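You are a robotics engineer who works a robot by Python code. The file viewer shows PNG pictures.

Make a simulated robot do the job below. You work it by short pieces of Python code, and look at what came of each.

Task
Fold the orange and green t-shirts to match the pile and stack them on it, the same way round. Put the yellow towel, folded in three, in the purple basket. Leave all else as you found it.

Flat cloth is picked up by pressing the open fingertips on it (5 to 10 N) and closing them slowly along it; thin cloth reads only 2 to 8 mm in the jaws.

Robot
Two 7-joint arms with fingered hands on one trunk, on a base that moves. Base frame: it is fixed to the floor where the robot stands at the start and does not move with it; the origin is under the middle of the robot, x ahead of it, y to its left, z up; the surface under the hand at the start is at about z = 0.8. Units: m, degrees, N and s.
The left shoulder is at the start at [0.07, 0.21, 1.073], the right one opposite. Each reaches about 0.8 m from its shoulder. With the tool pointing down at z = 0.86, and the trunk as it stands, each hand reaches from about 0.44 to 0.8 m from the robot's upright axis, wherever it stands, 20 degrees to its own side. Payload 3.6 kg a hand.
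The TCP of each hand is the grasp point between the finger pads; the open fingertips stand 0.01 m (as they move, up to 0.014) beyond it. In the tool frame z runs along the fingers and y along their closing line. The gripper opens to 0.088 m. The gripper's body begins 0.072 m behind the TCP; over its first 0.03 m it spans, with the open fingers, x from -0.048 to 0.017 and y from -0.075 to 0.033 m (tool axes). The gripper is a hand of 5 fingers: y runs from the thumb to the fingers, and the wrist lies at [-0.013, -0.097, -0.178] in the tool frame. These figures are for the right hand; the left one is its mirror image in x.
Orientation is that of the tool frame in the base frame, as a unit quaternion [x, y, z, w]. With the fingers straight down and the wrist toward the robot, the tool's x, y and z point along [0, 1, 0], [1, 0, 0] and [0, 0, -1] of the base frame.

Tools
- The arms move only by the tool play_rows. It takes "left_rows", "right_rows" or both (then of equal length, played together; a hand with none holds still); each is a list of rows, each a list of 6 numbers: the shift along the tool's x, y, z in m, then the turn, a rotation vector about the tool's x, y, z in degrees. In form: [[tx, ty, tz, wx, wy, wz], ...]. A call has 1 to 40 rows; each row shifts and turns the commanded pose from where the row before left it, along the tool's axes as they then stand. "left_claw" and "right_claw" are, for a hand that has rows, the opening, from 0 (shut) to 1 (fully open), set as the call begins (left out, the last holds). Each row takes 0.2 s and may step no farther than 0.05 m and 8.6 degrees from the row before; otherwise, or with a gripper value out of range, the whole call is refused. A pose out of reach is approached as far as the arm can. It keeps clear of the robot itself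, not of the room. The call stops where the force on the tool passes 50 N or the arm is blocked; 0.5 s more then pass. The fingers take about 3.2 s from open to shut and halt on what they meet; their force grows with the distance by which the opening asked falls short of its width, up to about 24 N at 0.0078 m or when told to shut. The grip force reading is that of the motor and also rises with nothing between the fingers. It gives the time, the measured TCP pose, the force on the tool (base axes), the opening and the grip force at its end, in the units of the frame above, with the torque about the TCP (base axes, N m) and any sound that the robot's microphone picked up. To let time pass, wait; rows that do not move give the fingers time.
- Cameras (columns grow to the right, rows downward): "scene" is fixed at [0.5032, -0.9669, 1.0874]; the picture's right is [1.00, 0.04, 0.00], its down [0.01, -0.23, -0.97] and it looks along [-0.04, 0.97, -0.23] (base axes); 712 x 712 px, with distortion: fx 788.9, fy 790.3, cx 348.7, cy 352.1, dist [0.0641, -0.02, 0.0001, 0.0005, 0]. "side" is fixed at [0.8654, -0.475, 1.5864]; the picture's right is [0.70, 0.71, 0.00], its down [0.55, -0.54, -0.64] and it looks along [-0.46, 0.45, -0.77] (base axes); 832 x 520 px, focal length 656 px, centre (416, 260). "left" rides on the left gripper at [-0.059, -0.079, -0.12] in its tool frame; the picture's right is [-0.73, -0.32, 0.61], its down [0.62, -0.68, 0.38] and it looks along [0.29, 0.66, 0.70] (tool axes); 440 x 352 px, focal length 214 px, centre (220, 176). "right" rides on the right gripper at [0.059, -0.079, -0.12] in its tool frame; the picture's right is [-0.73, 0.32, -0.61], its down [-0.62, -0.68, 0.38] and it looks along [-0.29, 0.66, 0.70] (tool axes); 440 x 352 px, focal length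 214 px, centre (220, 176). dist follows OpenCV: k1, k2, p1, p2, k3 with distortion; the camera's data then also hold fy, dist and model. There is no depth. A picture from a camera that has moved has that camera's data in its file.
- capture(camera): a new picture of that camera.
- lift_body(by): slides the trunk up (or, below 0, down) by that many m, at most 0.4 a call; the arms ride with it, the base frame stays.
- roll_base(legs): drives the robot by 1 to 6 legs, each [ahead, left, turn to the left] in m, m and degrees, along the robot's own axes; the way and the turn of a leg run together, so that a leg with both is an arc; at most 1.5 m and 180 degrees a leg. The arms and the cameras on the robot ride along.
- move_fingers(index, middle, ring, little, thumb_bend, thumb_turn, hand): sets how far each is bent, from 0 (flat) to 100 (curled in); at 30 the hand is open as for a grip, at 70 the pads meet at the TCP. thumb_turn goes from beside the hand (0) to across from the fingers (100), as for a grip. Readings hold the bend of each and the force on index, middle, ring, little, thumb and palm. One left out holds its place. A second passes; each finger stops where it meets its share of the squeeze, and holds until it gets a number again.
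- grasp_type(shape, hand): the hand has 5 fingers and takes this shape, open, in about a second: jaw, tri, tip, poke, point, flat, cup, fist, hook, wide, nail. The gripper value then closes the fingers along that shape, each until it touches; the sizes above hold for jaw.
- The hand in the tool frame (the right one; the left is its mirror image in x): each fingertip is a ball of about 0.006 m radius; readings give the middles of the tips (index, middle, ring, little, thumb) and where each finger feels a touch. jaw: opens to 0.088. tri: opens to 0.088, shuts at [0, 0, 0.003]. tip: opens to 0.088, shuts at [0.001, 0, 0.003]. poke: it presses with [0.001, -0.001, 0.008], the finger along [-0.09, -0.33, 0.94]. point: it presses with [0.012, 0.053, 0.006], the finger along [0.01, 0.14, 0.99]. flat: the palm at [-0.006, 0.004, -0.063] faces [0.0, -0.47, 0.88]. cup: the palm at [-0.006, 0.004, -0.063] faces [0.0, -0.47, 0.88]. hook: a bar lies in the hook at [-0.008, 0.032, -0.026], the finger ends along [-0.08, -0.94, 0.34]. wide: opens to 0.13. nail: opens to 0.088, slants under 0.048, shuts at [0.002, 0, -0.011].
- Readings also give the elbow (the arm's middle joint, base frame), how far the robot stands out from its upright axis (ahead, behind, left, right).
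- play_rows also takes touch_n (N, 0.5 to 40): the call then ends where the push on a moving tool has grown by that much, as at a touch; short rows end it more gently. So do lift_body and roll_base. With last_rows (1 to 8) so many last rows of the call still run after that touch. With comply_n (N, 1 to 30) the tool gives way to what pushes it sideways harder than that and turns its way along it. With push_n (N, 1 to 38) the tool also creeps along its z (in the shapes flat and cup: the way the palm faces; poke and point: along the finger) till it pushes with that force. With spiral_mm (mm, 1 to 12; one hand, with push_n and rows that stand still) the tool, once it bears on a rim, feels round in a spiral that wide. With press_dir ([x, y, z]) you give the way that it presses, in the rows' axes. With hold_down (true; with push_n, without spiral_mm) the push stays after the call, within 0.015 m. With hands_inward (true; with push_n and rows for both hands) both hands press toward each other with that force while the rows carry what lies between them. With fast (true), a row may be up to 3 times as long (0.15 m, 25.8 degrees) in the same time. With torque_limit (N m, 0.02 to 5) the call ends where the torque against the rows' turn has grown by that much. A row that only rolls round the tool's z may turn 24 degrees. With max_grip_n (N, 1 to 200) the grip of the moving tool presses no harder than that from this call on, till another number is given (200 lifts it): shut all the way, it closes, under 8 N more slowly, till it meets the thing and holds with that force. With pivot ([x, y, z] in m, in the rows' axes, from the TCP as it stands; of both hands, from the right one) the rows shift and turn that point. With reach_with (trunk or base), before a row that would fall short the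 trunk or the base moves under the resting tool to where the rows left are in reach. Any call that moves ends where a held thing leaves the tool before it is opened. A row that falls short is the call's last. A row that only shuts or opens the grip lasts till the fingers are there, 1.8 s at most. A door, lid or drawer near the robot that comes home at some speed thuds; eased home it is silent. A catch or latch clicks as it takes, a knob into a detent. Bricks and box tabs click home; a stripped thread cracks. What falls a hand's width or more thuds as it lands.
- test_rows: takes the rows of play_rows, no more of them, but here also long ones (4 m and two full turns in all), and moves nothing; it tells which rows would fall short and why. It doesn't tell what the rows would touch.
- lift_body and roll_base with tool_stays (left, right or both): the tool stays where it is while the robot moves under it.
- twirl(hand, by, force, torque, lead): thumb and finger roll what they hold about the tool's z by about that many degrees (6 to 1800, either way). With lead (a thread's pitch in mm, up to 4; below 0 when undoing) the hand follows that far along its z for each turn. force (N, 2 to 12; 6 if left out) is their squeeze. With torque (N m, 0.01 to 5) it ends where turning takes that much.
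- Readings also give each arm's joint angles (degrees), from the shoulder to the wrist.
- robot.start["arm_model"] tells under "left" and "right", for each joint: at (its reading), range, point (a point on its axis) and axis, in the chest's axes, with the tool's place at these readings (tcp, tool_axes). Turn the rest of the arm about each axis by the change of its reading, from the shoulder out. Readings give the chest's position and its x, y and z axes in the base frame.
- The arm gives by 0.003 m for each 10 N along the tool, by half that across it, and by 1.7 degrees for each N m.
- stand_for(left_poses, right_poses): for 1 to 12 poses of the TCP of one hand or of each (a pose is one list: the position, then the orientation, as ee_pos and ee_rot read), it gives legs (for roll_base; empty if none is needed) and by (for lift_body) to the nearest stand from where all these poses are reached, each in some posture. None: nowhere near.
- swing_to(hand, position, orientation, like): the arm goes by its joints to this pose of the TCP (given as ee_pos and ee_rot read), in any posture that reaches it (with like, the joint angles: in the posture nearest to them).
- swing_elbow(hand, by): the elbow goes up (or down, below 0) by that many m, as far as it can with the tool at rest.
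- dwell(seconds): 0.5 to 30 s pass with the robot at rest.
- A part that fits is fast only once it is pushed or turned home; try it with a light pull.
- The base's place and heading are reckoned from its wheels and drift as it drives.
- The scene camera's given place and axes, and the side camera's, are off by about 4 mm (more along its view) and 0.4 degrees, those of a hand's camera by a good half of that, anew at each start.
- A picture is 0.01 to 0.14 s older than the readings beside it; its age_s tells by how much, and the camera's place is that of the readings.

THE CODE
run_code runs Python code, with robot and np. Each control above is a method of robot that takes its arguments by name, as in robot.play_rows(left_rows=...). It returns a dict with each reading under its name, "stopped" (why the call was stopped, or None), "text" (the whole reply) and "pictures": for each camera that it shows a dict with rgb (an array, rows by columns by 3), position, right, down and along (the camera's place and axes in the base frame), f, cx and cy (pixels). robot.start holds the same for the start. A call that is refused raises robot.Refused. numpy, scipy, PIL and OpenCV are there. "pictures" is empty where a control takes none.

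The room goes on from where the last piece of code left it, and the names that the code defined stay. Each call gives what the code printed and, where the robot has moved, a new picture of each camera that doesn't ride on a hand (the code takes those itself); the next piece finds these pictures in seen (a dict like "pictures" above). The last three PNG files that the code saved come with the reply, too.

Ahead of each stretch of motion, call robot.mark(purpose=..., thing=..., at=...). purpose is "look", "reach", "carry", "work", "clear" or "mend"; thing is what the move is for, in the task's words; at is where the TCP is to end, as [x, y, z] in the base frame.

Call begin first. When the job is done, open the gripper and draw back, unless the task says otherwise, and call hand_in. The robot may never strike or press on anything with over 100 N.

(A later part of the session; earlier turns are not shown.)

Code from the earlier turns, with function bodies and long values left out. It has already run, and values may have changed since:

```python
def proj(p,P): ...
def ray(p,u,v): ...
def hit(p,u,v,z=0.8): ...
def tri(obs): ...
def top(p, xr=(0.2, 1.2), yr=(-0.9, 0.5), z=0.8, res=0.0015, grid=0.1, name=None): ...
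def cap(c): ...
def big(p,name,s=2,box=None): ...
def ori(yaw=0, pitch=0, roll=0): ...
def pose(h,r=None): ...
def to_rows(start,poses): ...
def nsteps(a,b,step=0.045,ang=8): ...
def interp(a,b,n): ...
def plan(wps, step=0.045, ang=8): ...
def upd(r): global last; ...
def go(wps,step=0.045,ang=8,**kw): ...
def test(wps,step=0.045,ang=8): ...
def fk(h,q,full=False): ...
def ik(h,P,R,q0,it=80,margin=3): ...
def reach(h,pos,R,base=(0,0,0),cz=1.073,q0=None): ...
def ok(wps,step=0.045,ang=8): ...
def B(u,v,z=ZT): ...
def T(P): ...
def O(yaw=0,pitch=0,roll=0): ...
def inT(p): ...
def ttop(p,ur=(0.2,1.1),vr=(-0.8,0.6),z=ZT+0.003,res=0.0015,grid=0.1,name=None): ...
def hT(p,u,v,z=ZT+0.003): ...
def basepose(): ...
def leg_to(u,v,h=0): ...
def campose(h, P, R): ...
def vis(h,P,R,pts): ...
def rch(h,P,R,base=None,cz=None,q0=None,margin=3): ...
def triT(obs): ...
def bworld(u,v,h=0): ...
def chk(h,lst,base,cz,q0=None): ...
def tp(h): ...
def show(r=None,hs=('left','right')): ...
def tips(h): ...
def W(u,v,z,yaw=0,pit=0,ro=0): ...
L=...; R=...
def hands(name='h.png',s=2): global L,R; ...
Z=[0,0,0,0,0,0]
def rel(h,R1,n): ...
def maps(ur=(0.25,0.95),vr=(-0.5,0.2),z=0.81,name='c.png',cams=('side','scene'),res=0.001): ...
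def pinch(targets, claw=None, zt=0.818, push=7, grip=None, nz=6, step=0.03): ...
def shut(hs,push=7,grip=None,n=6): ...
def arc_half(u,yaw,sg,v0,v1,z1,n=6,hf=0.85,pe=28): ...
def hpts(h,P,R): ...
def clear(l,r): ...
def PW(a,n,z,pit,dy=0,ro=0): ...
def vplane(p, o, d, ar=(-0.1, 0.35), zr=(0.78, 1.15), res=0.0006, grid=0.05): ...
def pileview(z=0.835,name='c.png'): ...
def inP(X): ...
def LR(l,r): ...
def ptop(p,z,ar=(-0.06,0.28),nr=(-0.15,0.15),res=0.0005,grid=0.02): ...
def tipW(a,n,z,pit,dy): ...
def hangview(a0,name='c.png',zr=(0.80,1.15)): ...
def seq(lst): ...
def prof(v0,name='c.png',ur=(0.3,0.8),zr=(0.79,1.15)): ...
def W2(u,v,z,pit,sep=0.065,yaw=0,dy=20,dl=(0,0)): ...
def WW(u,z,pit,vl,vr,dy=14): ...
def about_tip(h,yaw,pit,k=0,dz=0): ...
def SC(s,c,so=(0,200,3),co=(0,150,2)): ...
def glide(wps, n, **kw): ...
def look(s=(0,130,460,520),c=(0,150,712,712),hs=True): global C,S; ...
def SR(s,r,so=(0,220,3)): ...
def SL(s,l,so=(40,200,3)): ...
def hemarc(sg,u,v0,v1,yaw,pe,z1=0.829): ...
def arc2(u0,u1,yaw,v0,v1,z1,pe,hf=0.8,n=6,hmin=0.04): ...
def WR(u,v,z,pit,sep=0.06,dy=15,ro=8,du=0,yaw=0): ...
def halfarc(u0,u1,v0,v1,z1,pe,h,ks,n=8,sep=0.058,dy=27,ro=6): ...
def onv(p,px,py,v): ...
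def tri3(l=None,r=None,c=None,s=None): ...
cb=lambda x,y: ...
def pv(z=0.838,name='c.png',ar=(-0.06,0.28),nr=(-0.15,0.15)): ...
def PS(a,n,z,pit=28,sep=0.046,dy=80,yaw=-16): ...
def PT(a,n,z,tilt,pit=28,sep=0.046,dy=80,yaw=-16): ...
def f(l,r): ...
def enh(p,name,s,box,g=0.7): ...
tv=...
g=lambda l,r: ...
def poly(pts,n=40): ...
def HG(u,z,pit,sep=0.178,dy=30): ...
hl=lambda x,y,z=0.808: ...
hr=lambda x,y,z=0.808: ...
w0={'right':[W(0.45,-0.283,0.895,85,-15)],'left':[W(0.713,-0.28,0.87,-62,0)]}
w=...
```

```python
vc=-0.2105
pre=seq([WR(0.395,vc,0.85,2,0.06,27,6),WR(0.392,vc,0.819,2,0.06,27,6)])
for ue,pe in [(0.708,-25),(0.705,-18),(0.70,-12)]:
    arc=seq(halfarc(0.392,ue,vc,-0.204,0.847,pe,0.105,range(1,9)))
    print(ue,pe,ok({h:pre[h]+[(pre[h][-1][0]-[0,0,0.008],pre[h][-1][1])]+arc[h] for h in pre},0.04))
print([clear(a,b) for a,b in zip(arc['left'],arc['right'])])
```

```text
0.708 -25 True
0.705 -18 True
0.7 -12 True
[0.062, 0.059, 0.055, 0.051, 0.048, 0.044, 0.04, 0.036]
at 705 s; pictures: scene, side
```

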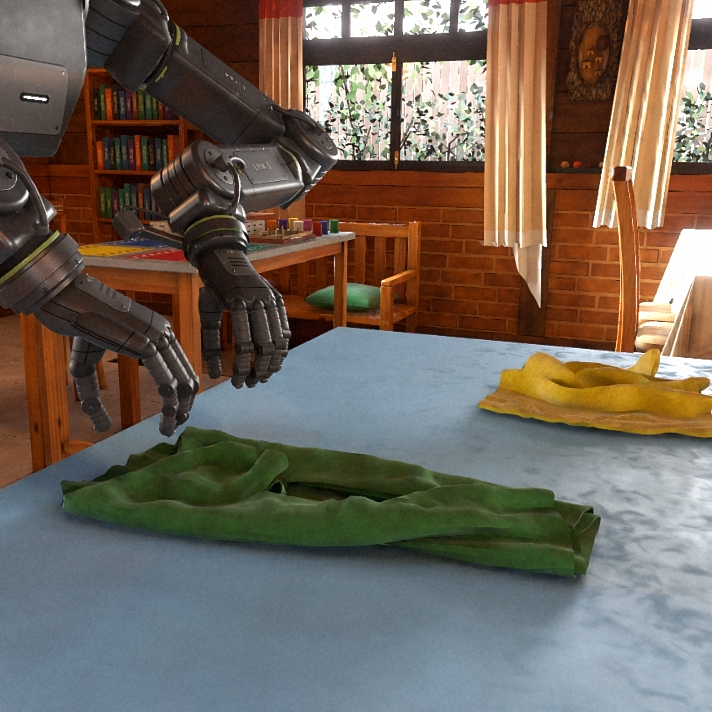

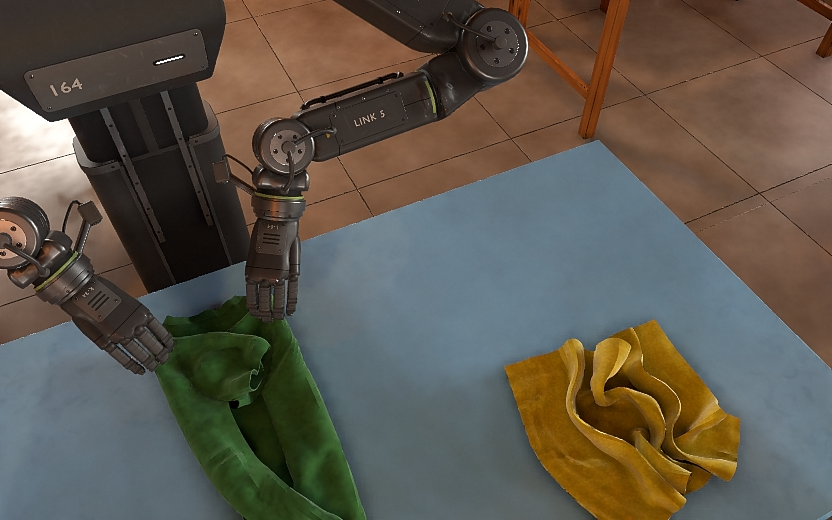

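```python
go(pre,0.03)
upd(robot.play_rows(left_rows=[Z]*5,right_rows=[Z]*5,push_n=7));show()
shut(['left','right'],grip=14)
hands()
```

```text
t 706.0 stopped None base [ 0.116 -0.199  0.15 ] cz 1.245
  left [ 0.391  -0.1506  0.8187] F [-0.3 -0.5 -0.3] open 0.0345 g 0.0 ff [0.0, 0.1, 0.1, 0.1, 0.1, 0.0] q [35, 45, -99, 132, -8, -66, 78]
  right [ 0.3918 -0.2704  0.8183] F [0.7 0.1 0.4] open 0.0359 g 0.1 ff [0.0, 0.0, 0.1, 0.0, 0.0, 0.1] q [27, 52, -90, 133, -8, -61, 73]
t 707.7 stopped None base [ 0.116 -0.199  0.15 ] cz 1.245
  left [ 0.3914 -0.1518  0.8129] F [0.  0.5 7.6] open 0.0337 g 0.0 ff [0.1, 0.0, 0.1, 0.1, 0.1, 0.0] q [34, 44, -99, 130, -9, -65, 79]
  right [ 0.3921 -0.2696  0.8134] F [ 1.  -2.1  9.1] open 0.0341 g 0.0 ff [0.0, 0.1, 0.0, 0.0, 0.0, 0.1] q [26, 51, -90, 132, -8, -60, 73]
t 711.1 stopped None base [ 0.116 -0.199  0.15 ] cz 1.245
  left [ 0.3911 -0.1525  0.813 ] F [-1.  -4.   8.6] open 0.0 g 14.0 ff [0.1, 0.0, 0.1, 0.0, 0.1, 0.1] q [34, 44, -99, 130, -8, -65, 79]
  right [ 0.3925 -0.269   0.814 ] F [1.4 1.8 6.5] open 0.0 g 13.8 ff [0.0, 0.0, 0.1, 0.0, 0.0, 0.0] q [27, 51, -90, 132, -9, -60, 73]
at 711 s; pictures: scene, side, h.png
```

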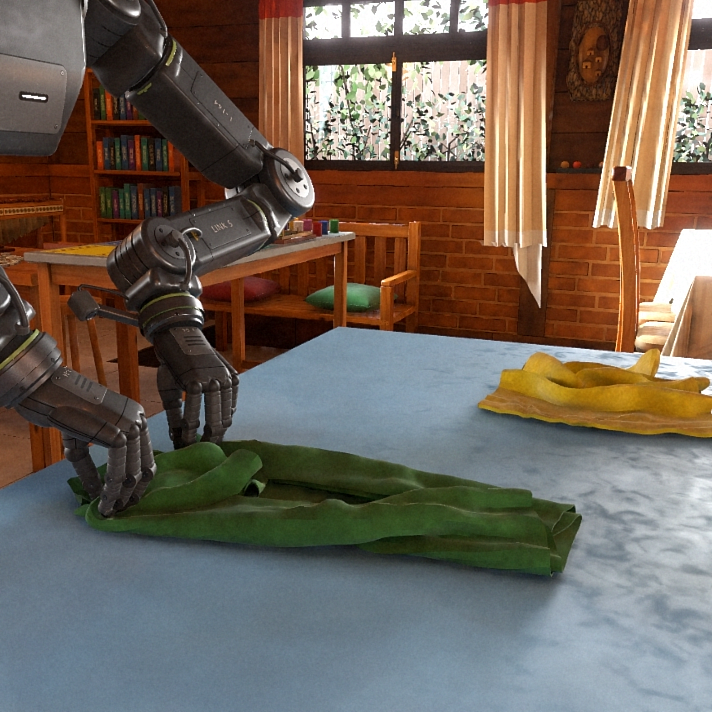

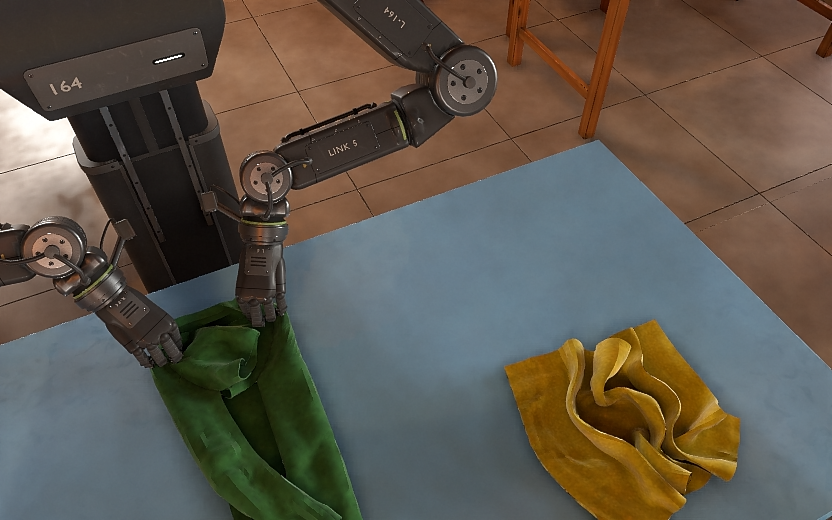

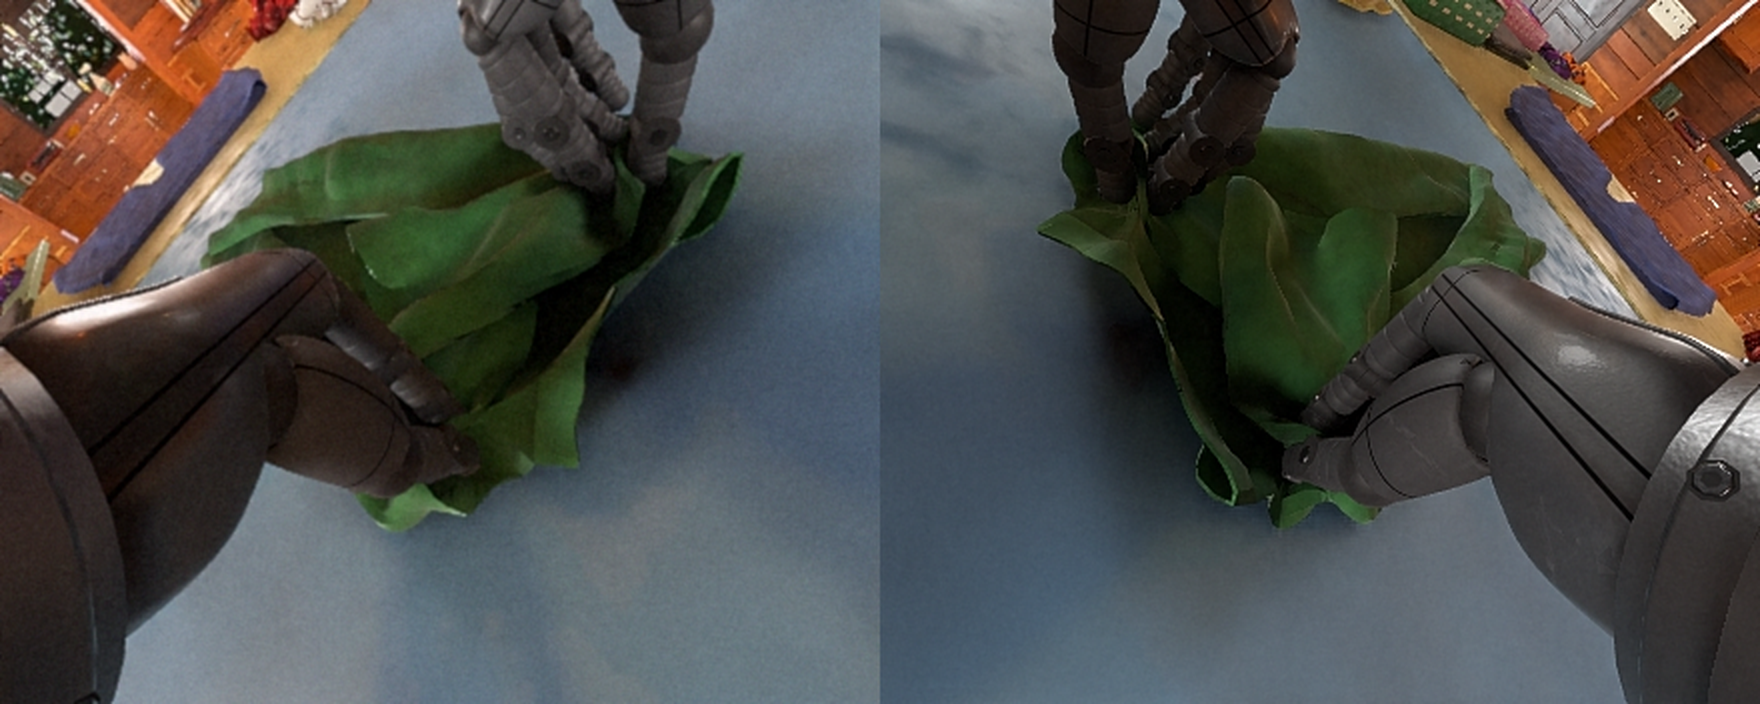

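```python
C=cap('scene');print(hT(C,582,514,0.805),hT(C,562,573,0.805))
robot.mark(purpose='work',thing='green t-shirt',at=list(B(0.688,-0.147,0.847)))
arc=seq(halfarc(0.392,0.688,vc,-0.205,0.847,-25,0.105,range(1,7),sep=0.057))
go(arc,0.03)
hands()
```

```text
[ 0.749  -0.1156  0.805 ] [ 0.7445 -0.2212  0.805 ]
t 714.1 stopped None base [ 0.116 -0.199  0.15 ] cz 1.2434
  left [ 0.6447 -0.1472  0.9091] F [-1.4 -0.3  0.9] open 0.0 g 13.6 ff [0.0, 0.0, 0.0, 0.1, 0.0, 0.1] q [69, 28, -84, 87, 65, -67, 37]
  right [ 0.6451 -0.264   0.909 ] F [0.5 2.1 0.1] open 0.0 g 13.8 ff [0.1, 0.1, 0.0, 0.0, 0.0, 0.1] q [64, 30, -78, 88, 63, -69, 33]
at 715 s; pictures: scene, side, h.png
```

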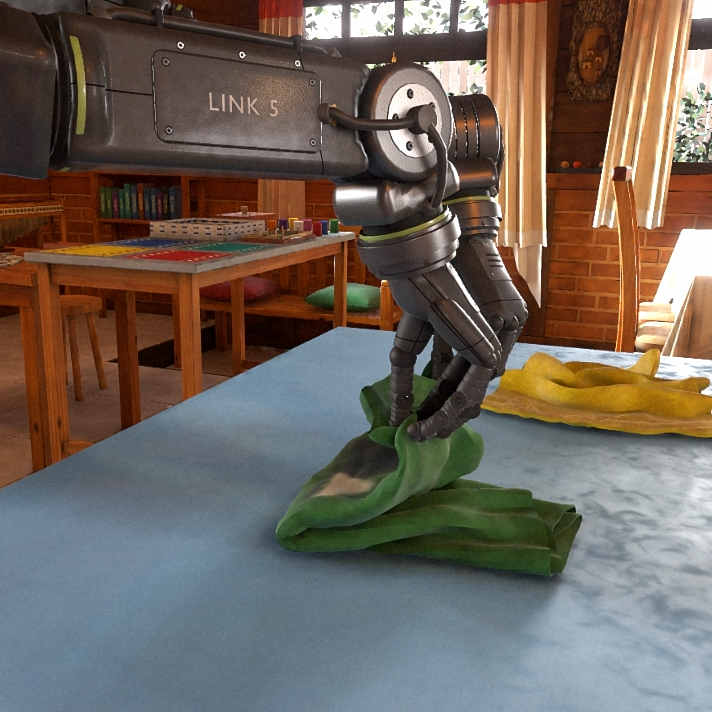

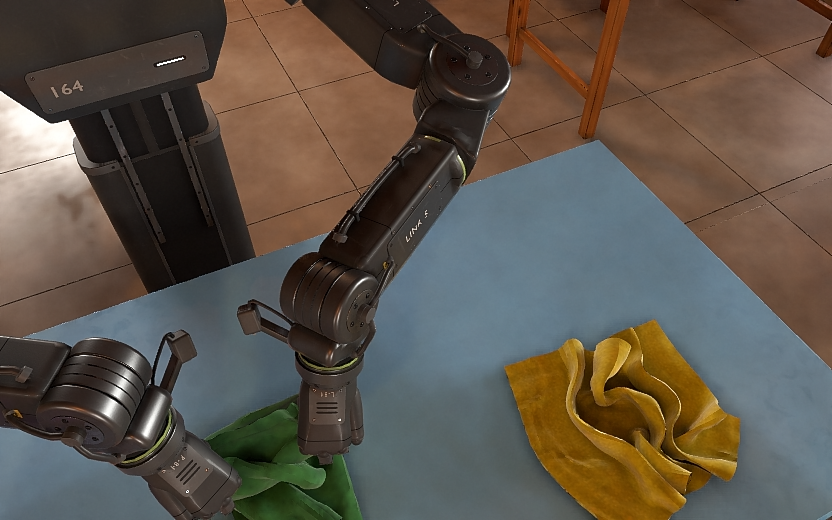

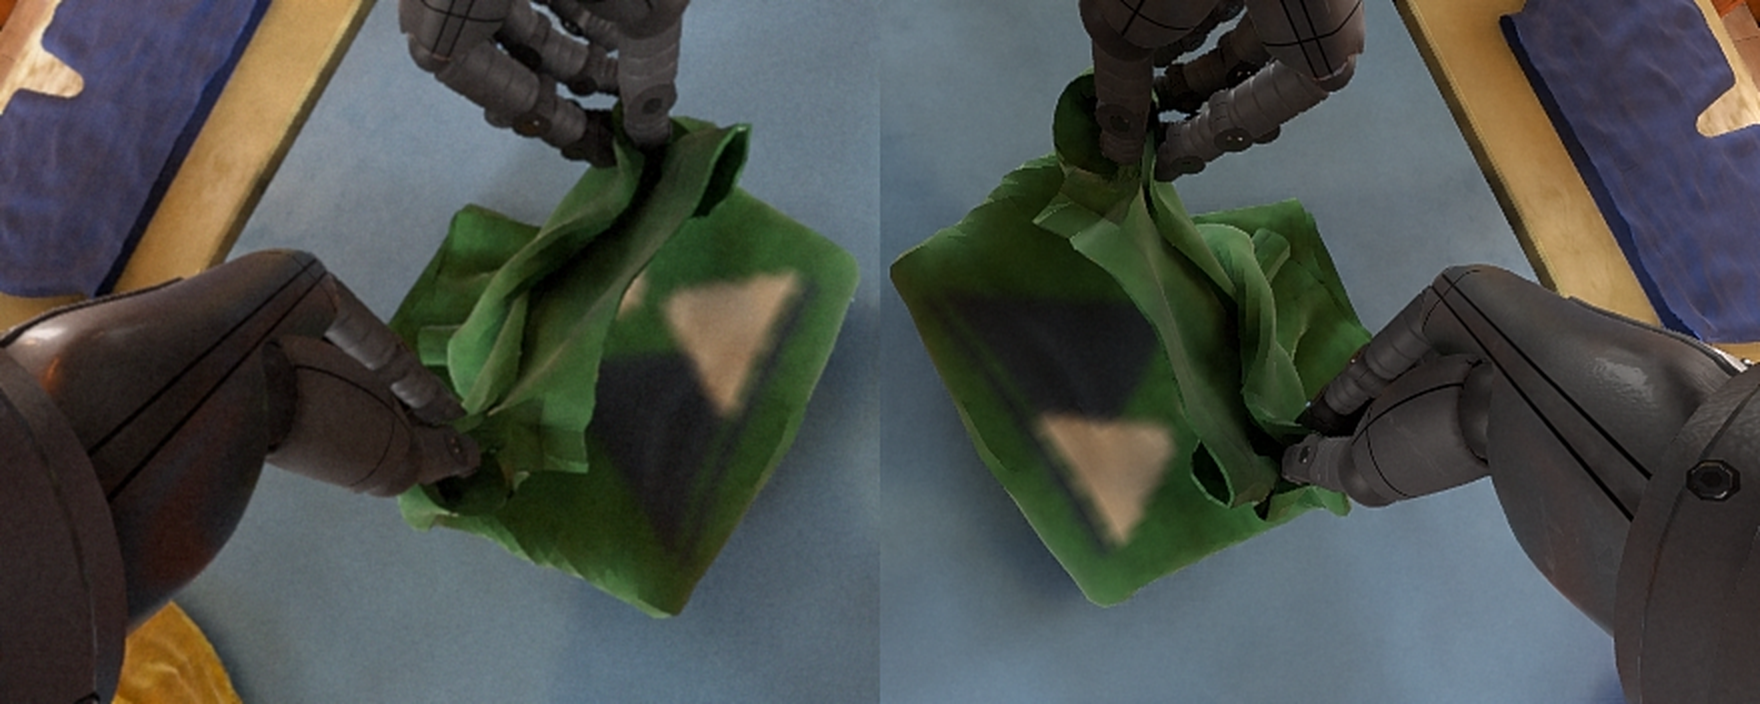

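```python
arc=seq(halfarc(0.392,0.688,vc,-0.205,0.85,-25,0.105,range(7,9),sep=0.057))
go(arc,0.02)
hands();C=cap('scene');enh(C,'c.png',4,(260,400,620,600),0.6)
print(hT(C,283,540,0.81),hT(C,582,514,0.805),hT(C,562,573,0.805))
```

```text
t 716.7 stopped None base [ 0.116 -0.199  0.15 ] cz 1.2434
  left [ 0.689  -0.148   0.8496] F [-2.1  0.1  1.6] open 0.0 g 14.4 ff [0.0, 0.1, 0.0, 0.0, 0.1, 0.1] q [66, 14, -84, 57, 72, -64, 19]
  right [ 0.6881 -0.2631  0.8491] F [0.3 3.3 0.2] open 0.0 g 13.5 ff [0.0, 0.1, 0.0, 0.0, 0.0, 0.1] q [63, 16, -78, 59, 68, -67, 17]
[ 0.543  -0.2568  0.81  ] [ 0.749  -0.1156  0.805 ] [ 0.7445 -0.2212  0.805 ]
at 718 s; pictures: scene, side, h.png, c.png
```

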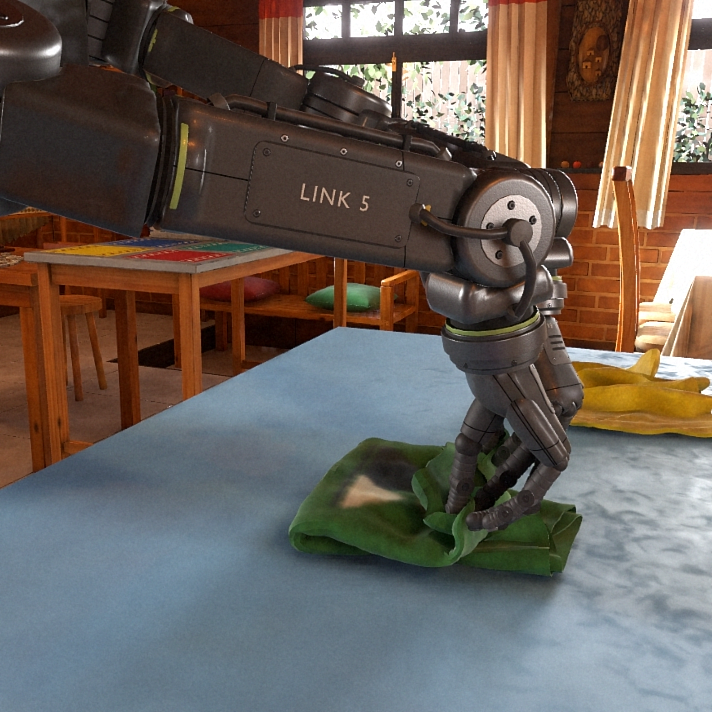

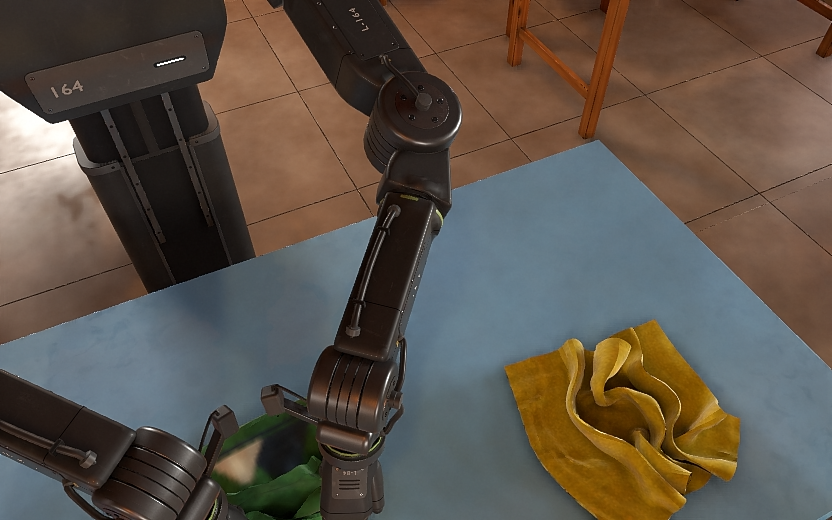

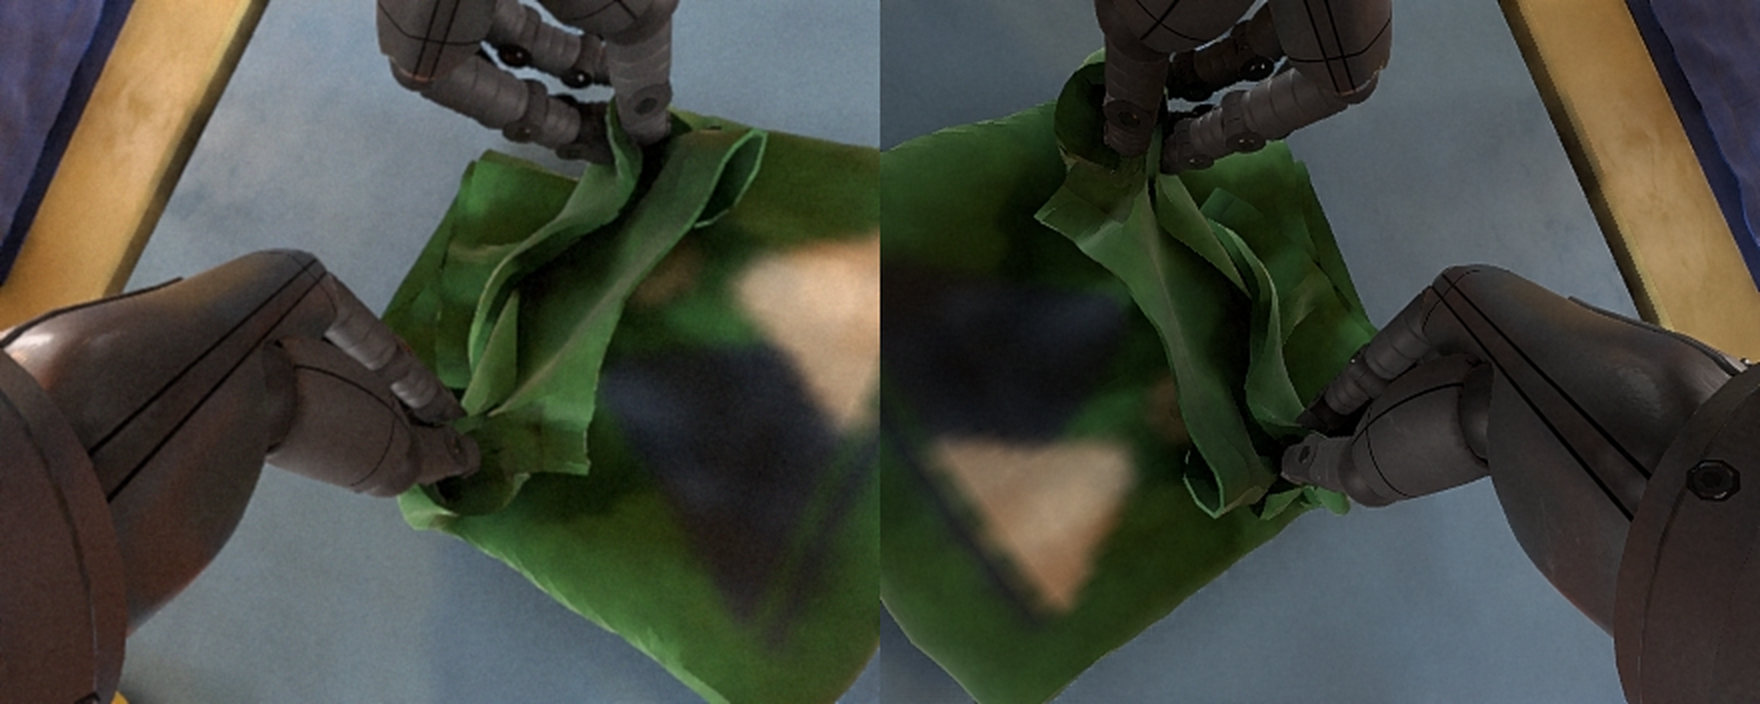

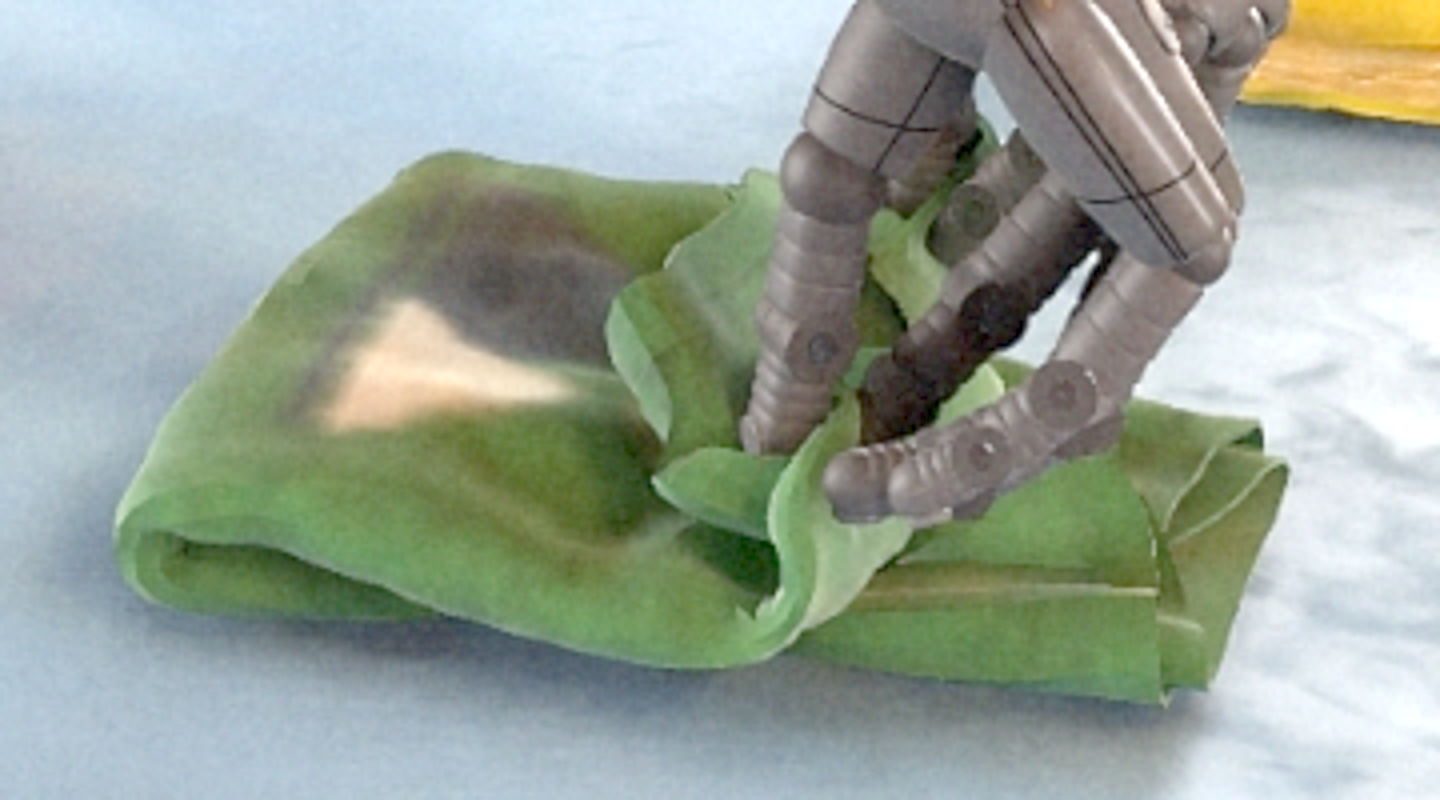

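```python
robot.mark(purpose='clear',thing='green t-shirt',at=list(B(0.66,-0.15,0.915)))
glide(WR(0.70,-0.205,0.856,-22,0.06,27,6),6,left_claw=0.36,right_claw=0.36)
w=seq([WR(0.705,-0.205,0.89,-12,0.06,27,6),WR(0.645,-0.205,0.915,10,0.055,27,6)])
if ok(w,0.03):
    go(w,0.03)
    hands();C=cap('scene');S=cap('side');enh(C,'c.png',4,(260,400,620,600),0.6)
```

```text
t 720.5 stopped None base [ 0.116 -0.199  0.15 ] cz 1.2446
  left [ 0.7001 -0.145   0.8557] F [-1.7  1.1  1. ] open 0.033 g 0.2 ff [0.0, 0.1, 0.1, 0.0, 0.0, 0.1] q [67, 15, -84, 57, 72, -62, 18]
  right [ 0.7001 -0.265   0.8555] F [ 0.5  1.1 -0.1] open 0.0326 g 0.1 ff [0.0, 0.0, 0.0, 0.0, 0.1, 0.1] q [64, 17, -79, 59, 68, -64, 17]
t 722.4 stopped None base [ 0.116 -0.199  0.15 ] cz 1.2446
  left [ 0.6445 -0.1505  0.9156] F [ 0.1 -1.2 -0.4] open 0.033 g 0.1 ff [0.0, 0.1, 0.0, 0.1, 0.0, 0.0] q [58, 40, -81, 106, 30, -47, 54]
  right [ 0.6454 -0.2596  0.9157] F [ 0.7 -1.   0. ] open 0.0326 g 0.1 ff [0.1, 0.0, 0.0, 0.0, 0.0, 0.0] q [53, 42, -75, 107, 32, -48, 49]
at 723 s; pictures: scene, side, h.png, c.png
```

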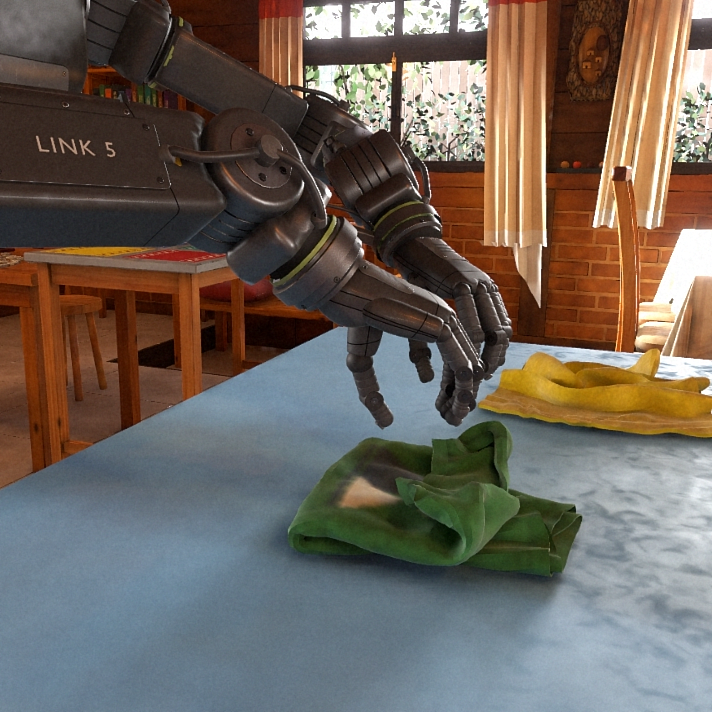

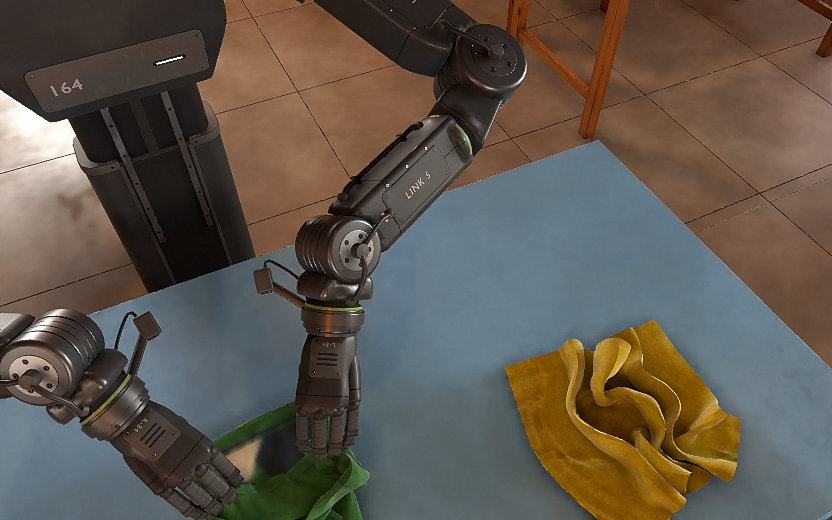

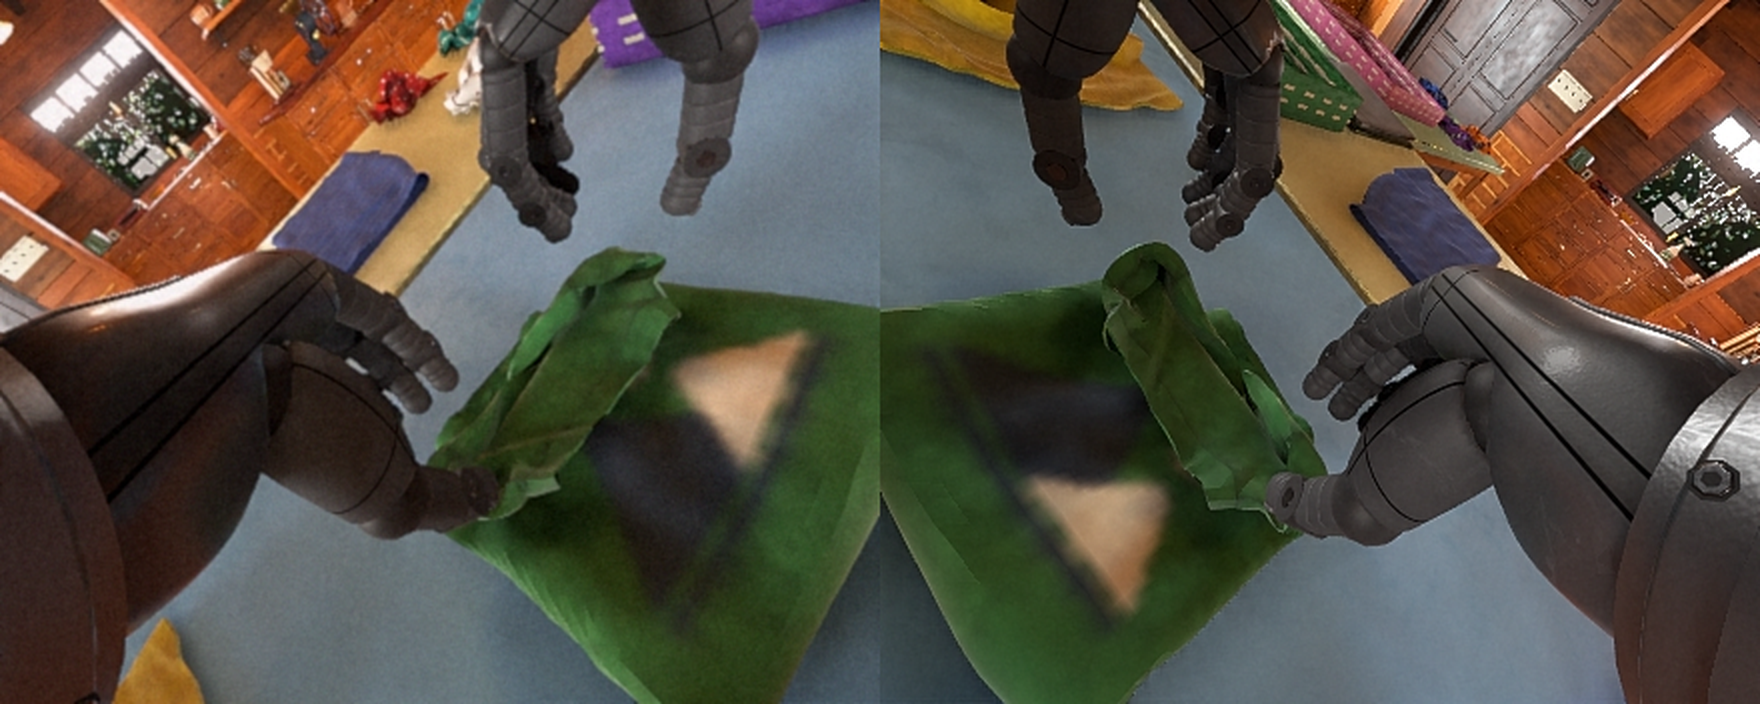

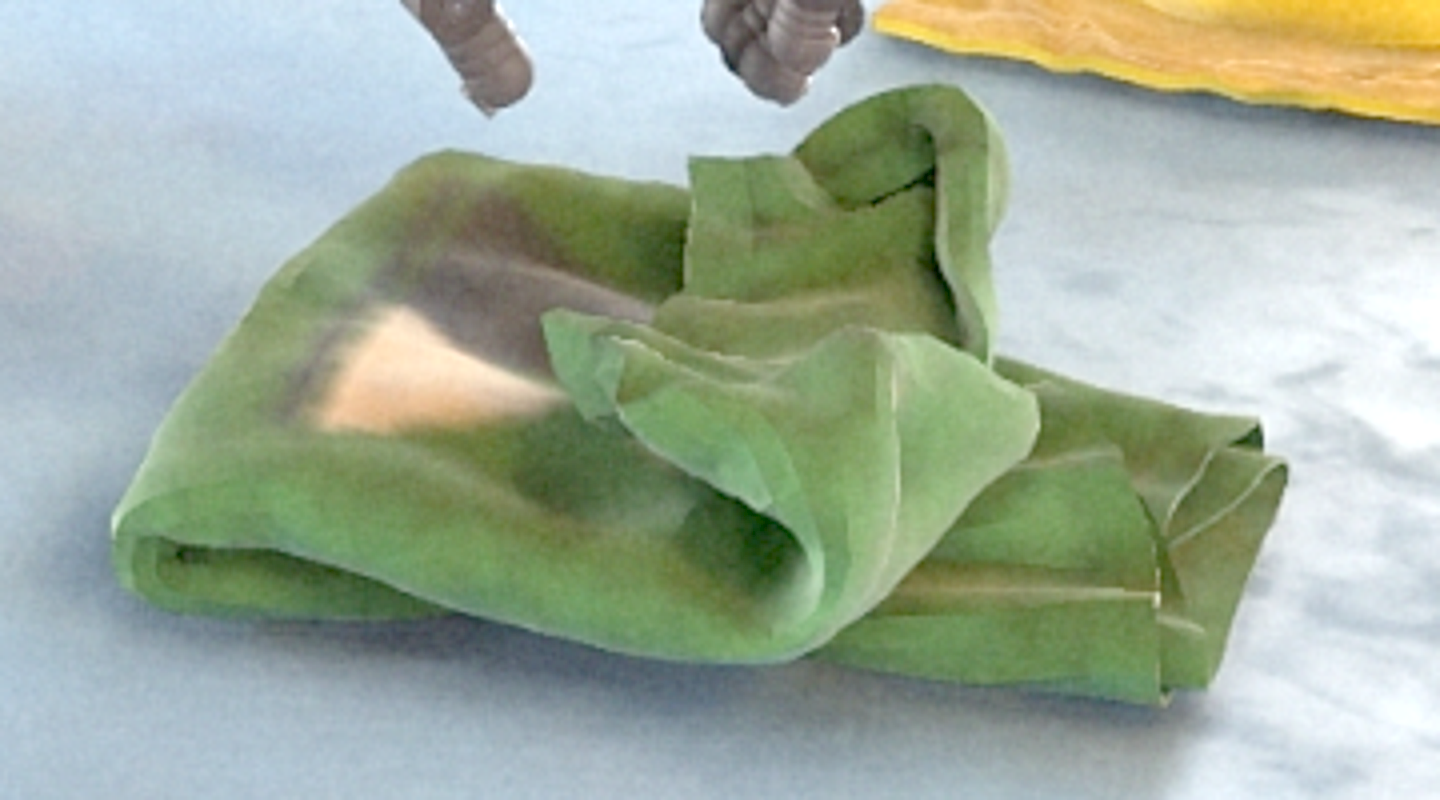

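```python
for n,l,r in [('neckL',(555,485),(1105,325)),('neckR',(680,315),(1210,505)),('cream apex',(672,372),(1168,485)),('cream base',(748,468),(1030,478)),('cream R',(810,332),(1130,612))]:
    print(n,LR(l,r))
for sep in (0.04,0.045,0.05):
    w=WR(0.63,-0.207,0.85,22,sep,27,6);print(sep,clear(w['left'],w['right']))
```

```text
neckL (array([ 0.6413, -0.1604,  0.8512]), array([0.001, 0.001]))
neckR (array([ 0.6349, -0.2582,  0.852 ]), array([0.0004, 0.0004]))
cream apex (array([ 0.6343, -0.2389,  0.8317]), array([0.0009, 0.0009]))
cream base (array([ 0.5888, -0.2084,  0.8333]), array([0.0014, 0.0014]))
cream R (array([ 0.5928, -0.272 ,  0.8372]), array([0.0014, 0.0014]))
0.04 0.042
0.045 0.052
0.05 0.062
at 723 s; pictures: none, as the robot has not moved
```

```python
vc=-0.209
w0=seq([WR(0.607,vc,0.875,22,0.048,24,5)])
w=seq([WR(0.611,vc,0.845,22,0.048,24,5),WR(0.66,vc,0.846,22,0.048,24,5),WR(0.70,vc,0.854,20,0.048,24,5),WR(0.735,vc,0.851,16,0.048,24,5),WR(0.765,vc,0.848,14,0.048,24,5),WR(0.765,vc,0.895,14,0.055,30,5)])
if ok({h:w0[h]+w[h] for h in w},0.02):
    robot.mark(purpose='work',thing='green t-shirt',at=list(B(0.765,-0.16,0.848)))
    go(w0,0.012,left_claw=0.05,right_claw=0.05)
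    go(w,0.02)
    hands();C=cap('scene');S=cap('side');enh(C,'c.png',4,(260,400,620,600),0.6)
```

```text
t 724.7 stopped None base [ 0.116 -0.199  0.15 ] cz 1.2441
  left [ 0.6074 -0.1616  0.8749] F [ 1.1 -1.9 -1.2] open 0.0024 g 0.1 ff [0.0, 0.0, 0.0, 0.1, 0.0, 0.1] q [40, 40, -78, 111, -5, -46, 71]
  right [ 0.6062 -0.2573  0.8744] F [ 0.3 -1.5  0.3] open 0.0059 g 0.1 ff [0.0, 0.0, 0.0, 0.1, 0.0, 0.0] q [33, 43, -69, 112, -2, -42, 64]
t 728.2 stopped None base [ 0.116 -0.199  0.15 ] cz 1.2442
  left [ 0.7654 -0.1531  0.895 ] F [ 0.4 -1.4 -0.6] open 0.0024 g 0.1 ff [0.0, 0.1, 0.0, 0.1, 0.0, 0.0] q [73, 26, -101, 71, 49, -20, 45]
  right [ 0.7658 -0.264   0.8953] F [ 0.9 -1.2 -0.1] open 0.0057 g 0.1 ff [0.1, 0.0, 0.1, 0.0, 0.0, 0.1] q [70, 30, -95, 72, 55, -22, 34]
at 728 s; pictures: scene, side, h.png, c.png
```

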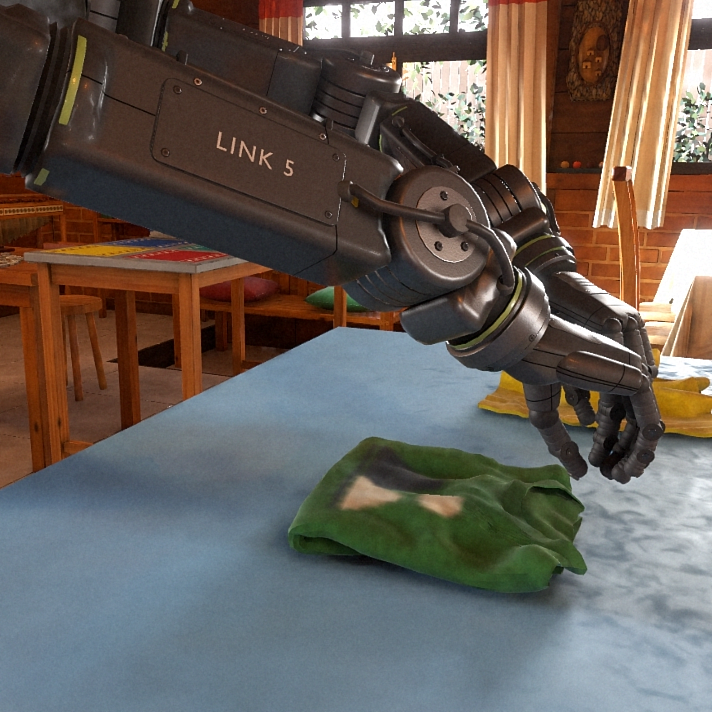

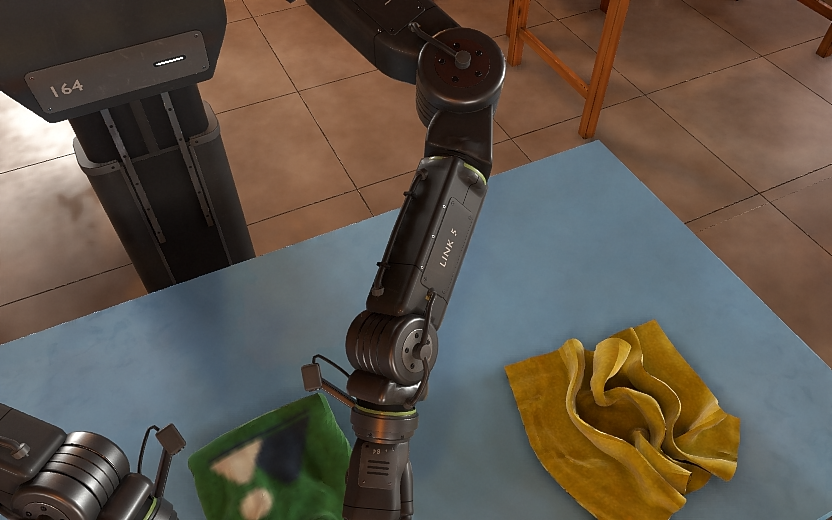

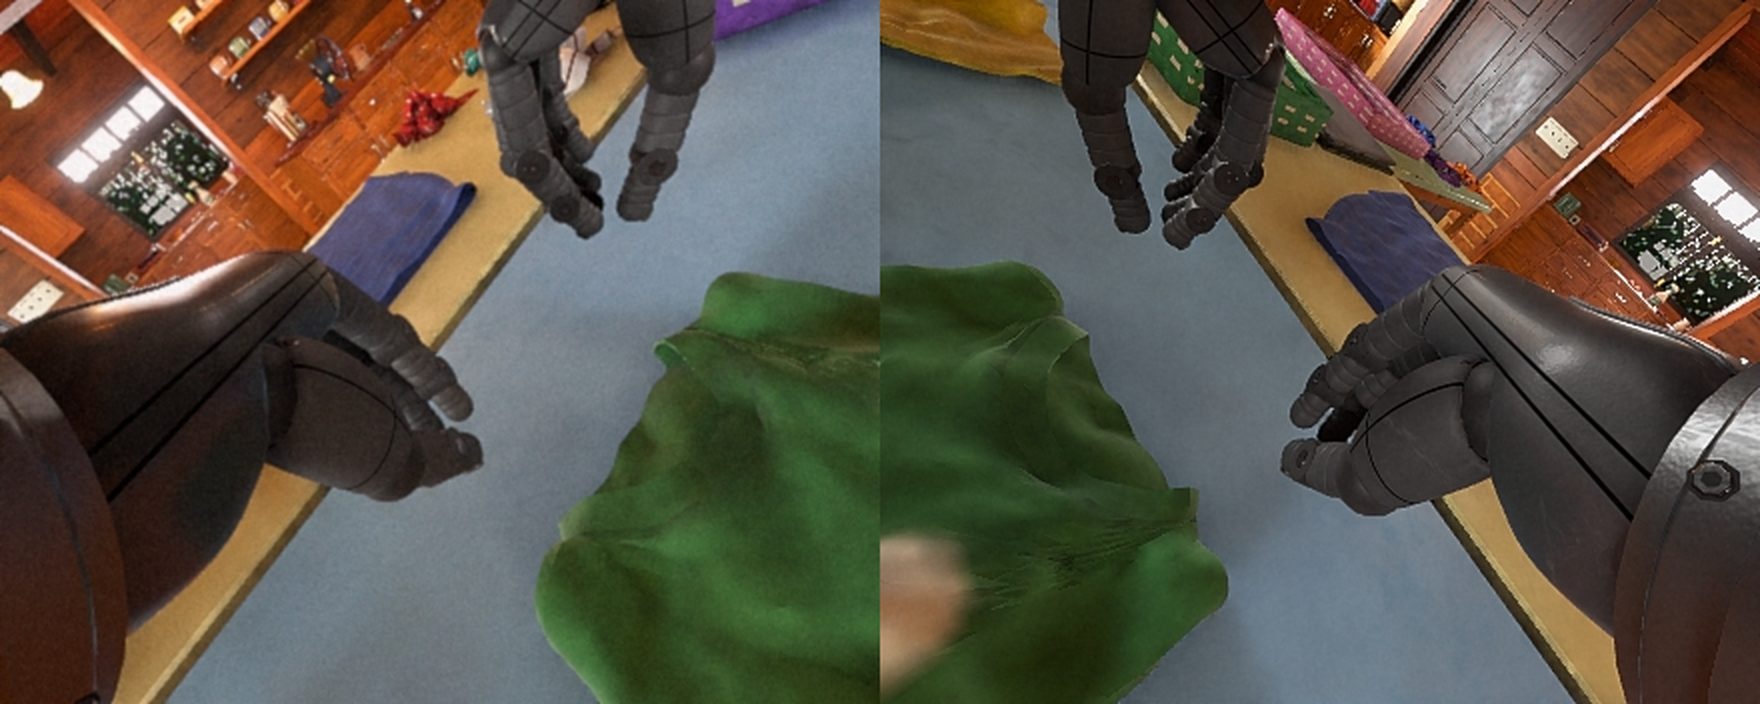

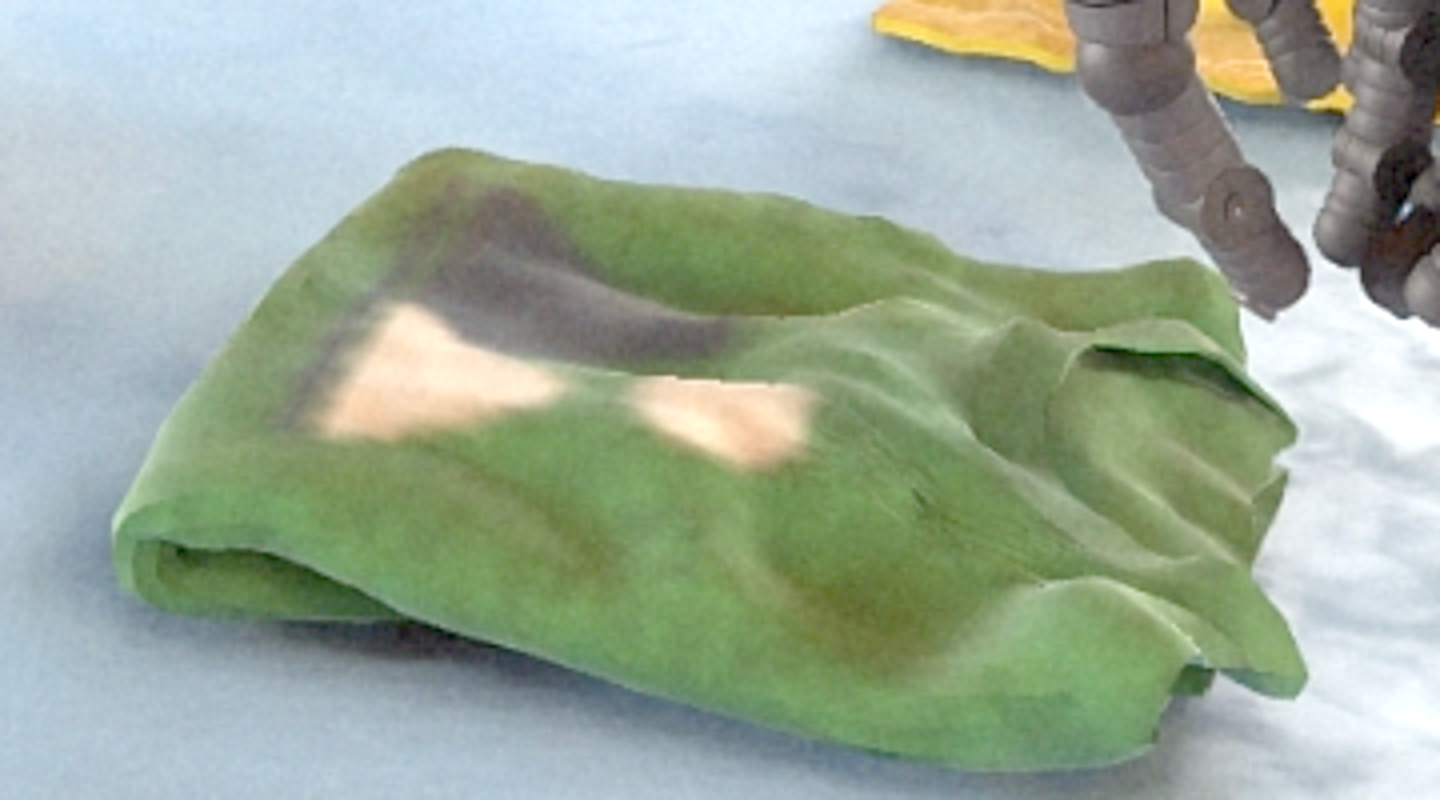

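```python
w=seq([WR(0.72,-0.209,0.905,20,0.08,55,2),WR(0.668,-0.209,0.885,28,0.098,80,0)])
if ok(w,0.03):
    robot.mark(purpose='reach',thing='green t-shirt',at=list(B(0.668,-0.165,0.816)))
    go(w,0.03,left_claw=0.6,right_claw=0.6)
    hands();C=cap('scene');S=cap('side');tv((0.52,0.8),(-0.34,-0.08),0.815,0.0005,[L,R,S],grid=0.02,name='m.png')
```

```text
t 730.4 stopped None base [ 0.116 -0.199  0.15 ] cz 1.2442
  left [ 0.6667 -0.1105  0.8845] F [ 0.2 -1.9 -0.2] open 0.055 g 0.1 ff [0.0, 0.0, 0.0, 0.0, 0.0, 0.0] q [86, 30, -136, 69, 31, 43, 48]
  right [ 0.6677 -0.3073  0.8851] F [ 1.7 -1.2 -0.7] open 0.051 g 0.0 ff [0.0, 0.0, 0.1, 0.0, 0.0, 0.0] q [49, 38, -66, 67, 132, -51, -90]
at 730 s; pictures: scene, side, h.png, m.png
```

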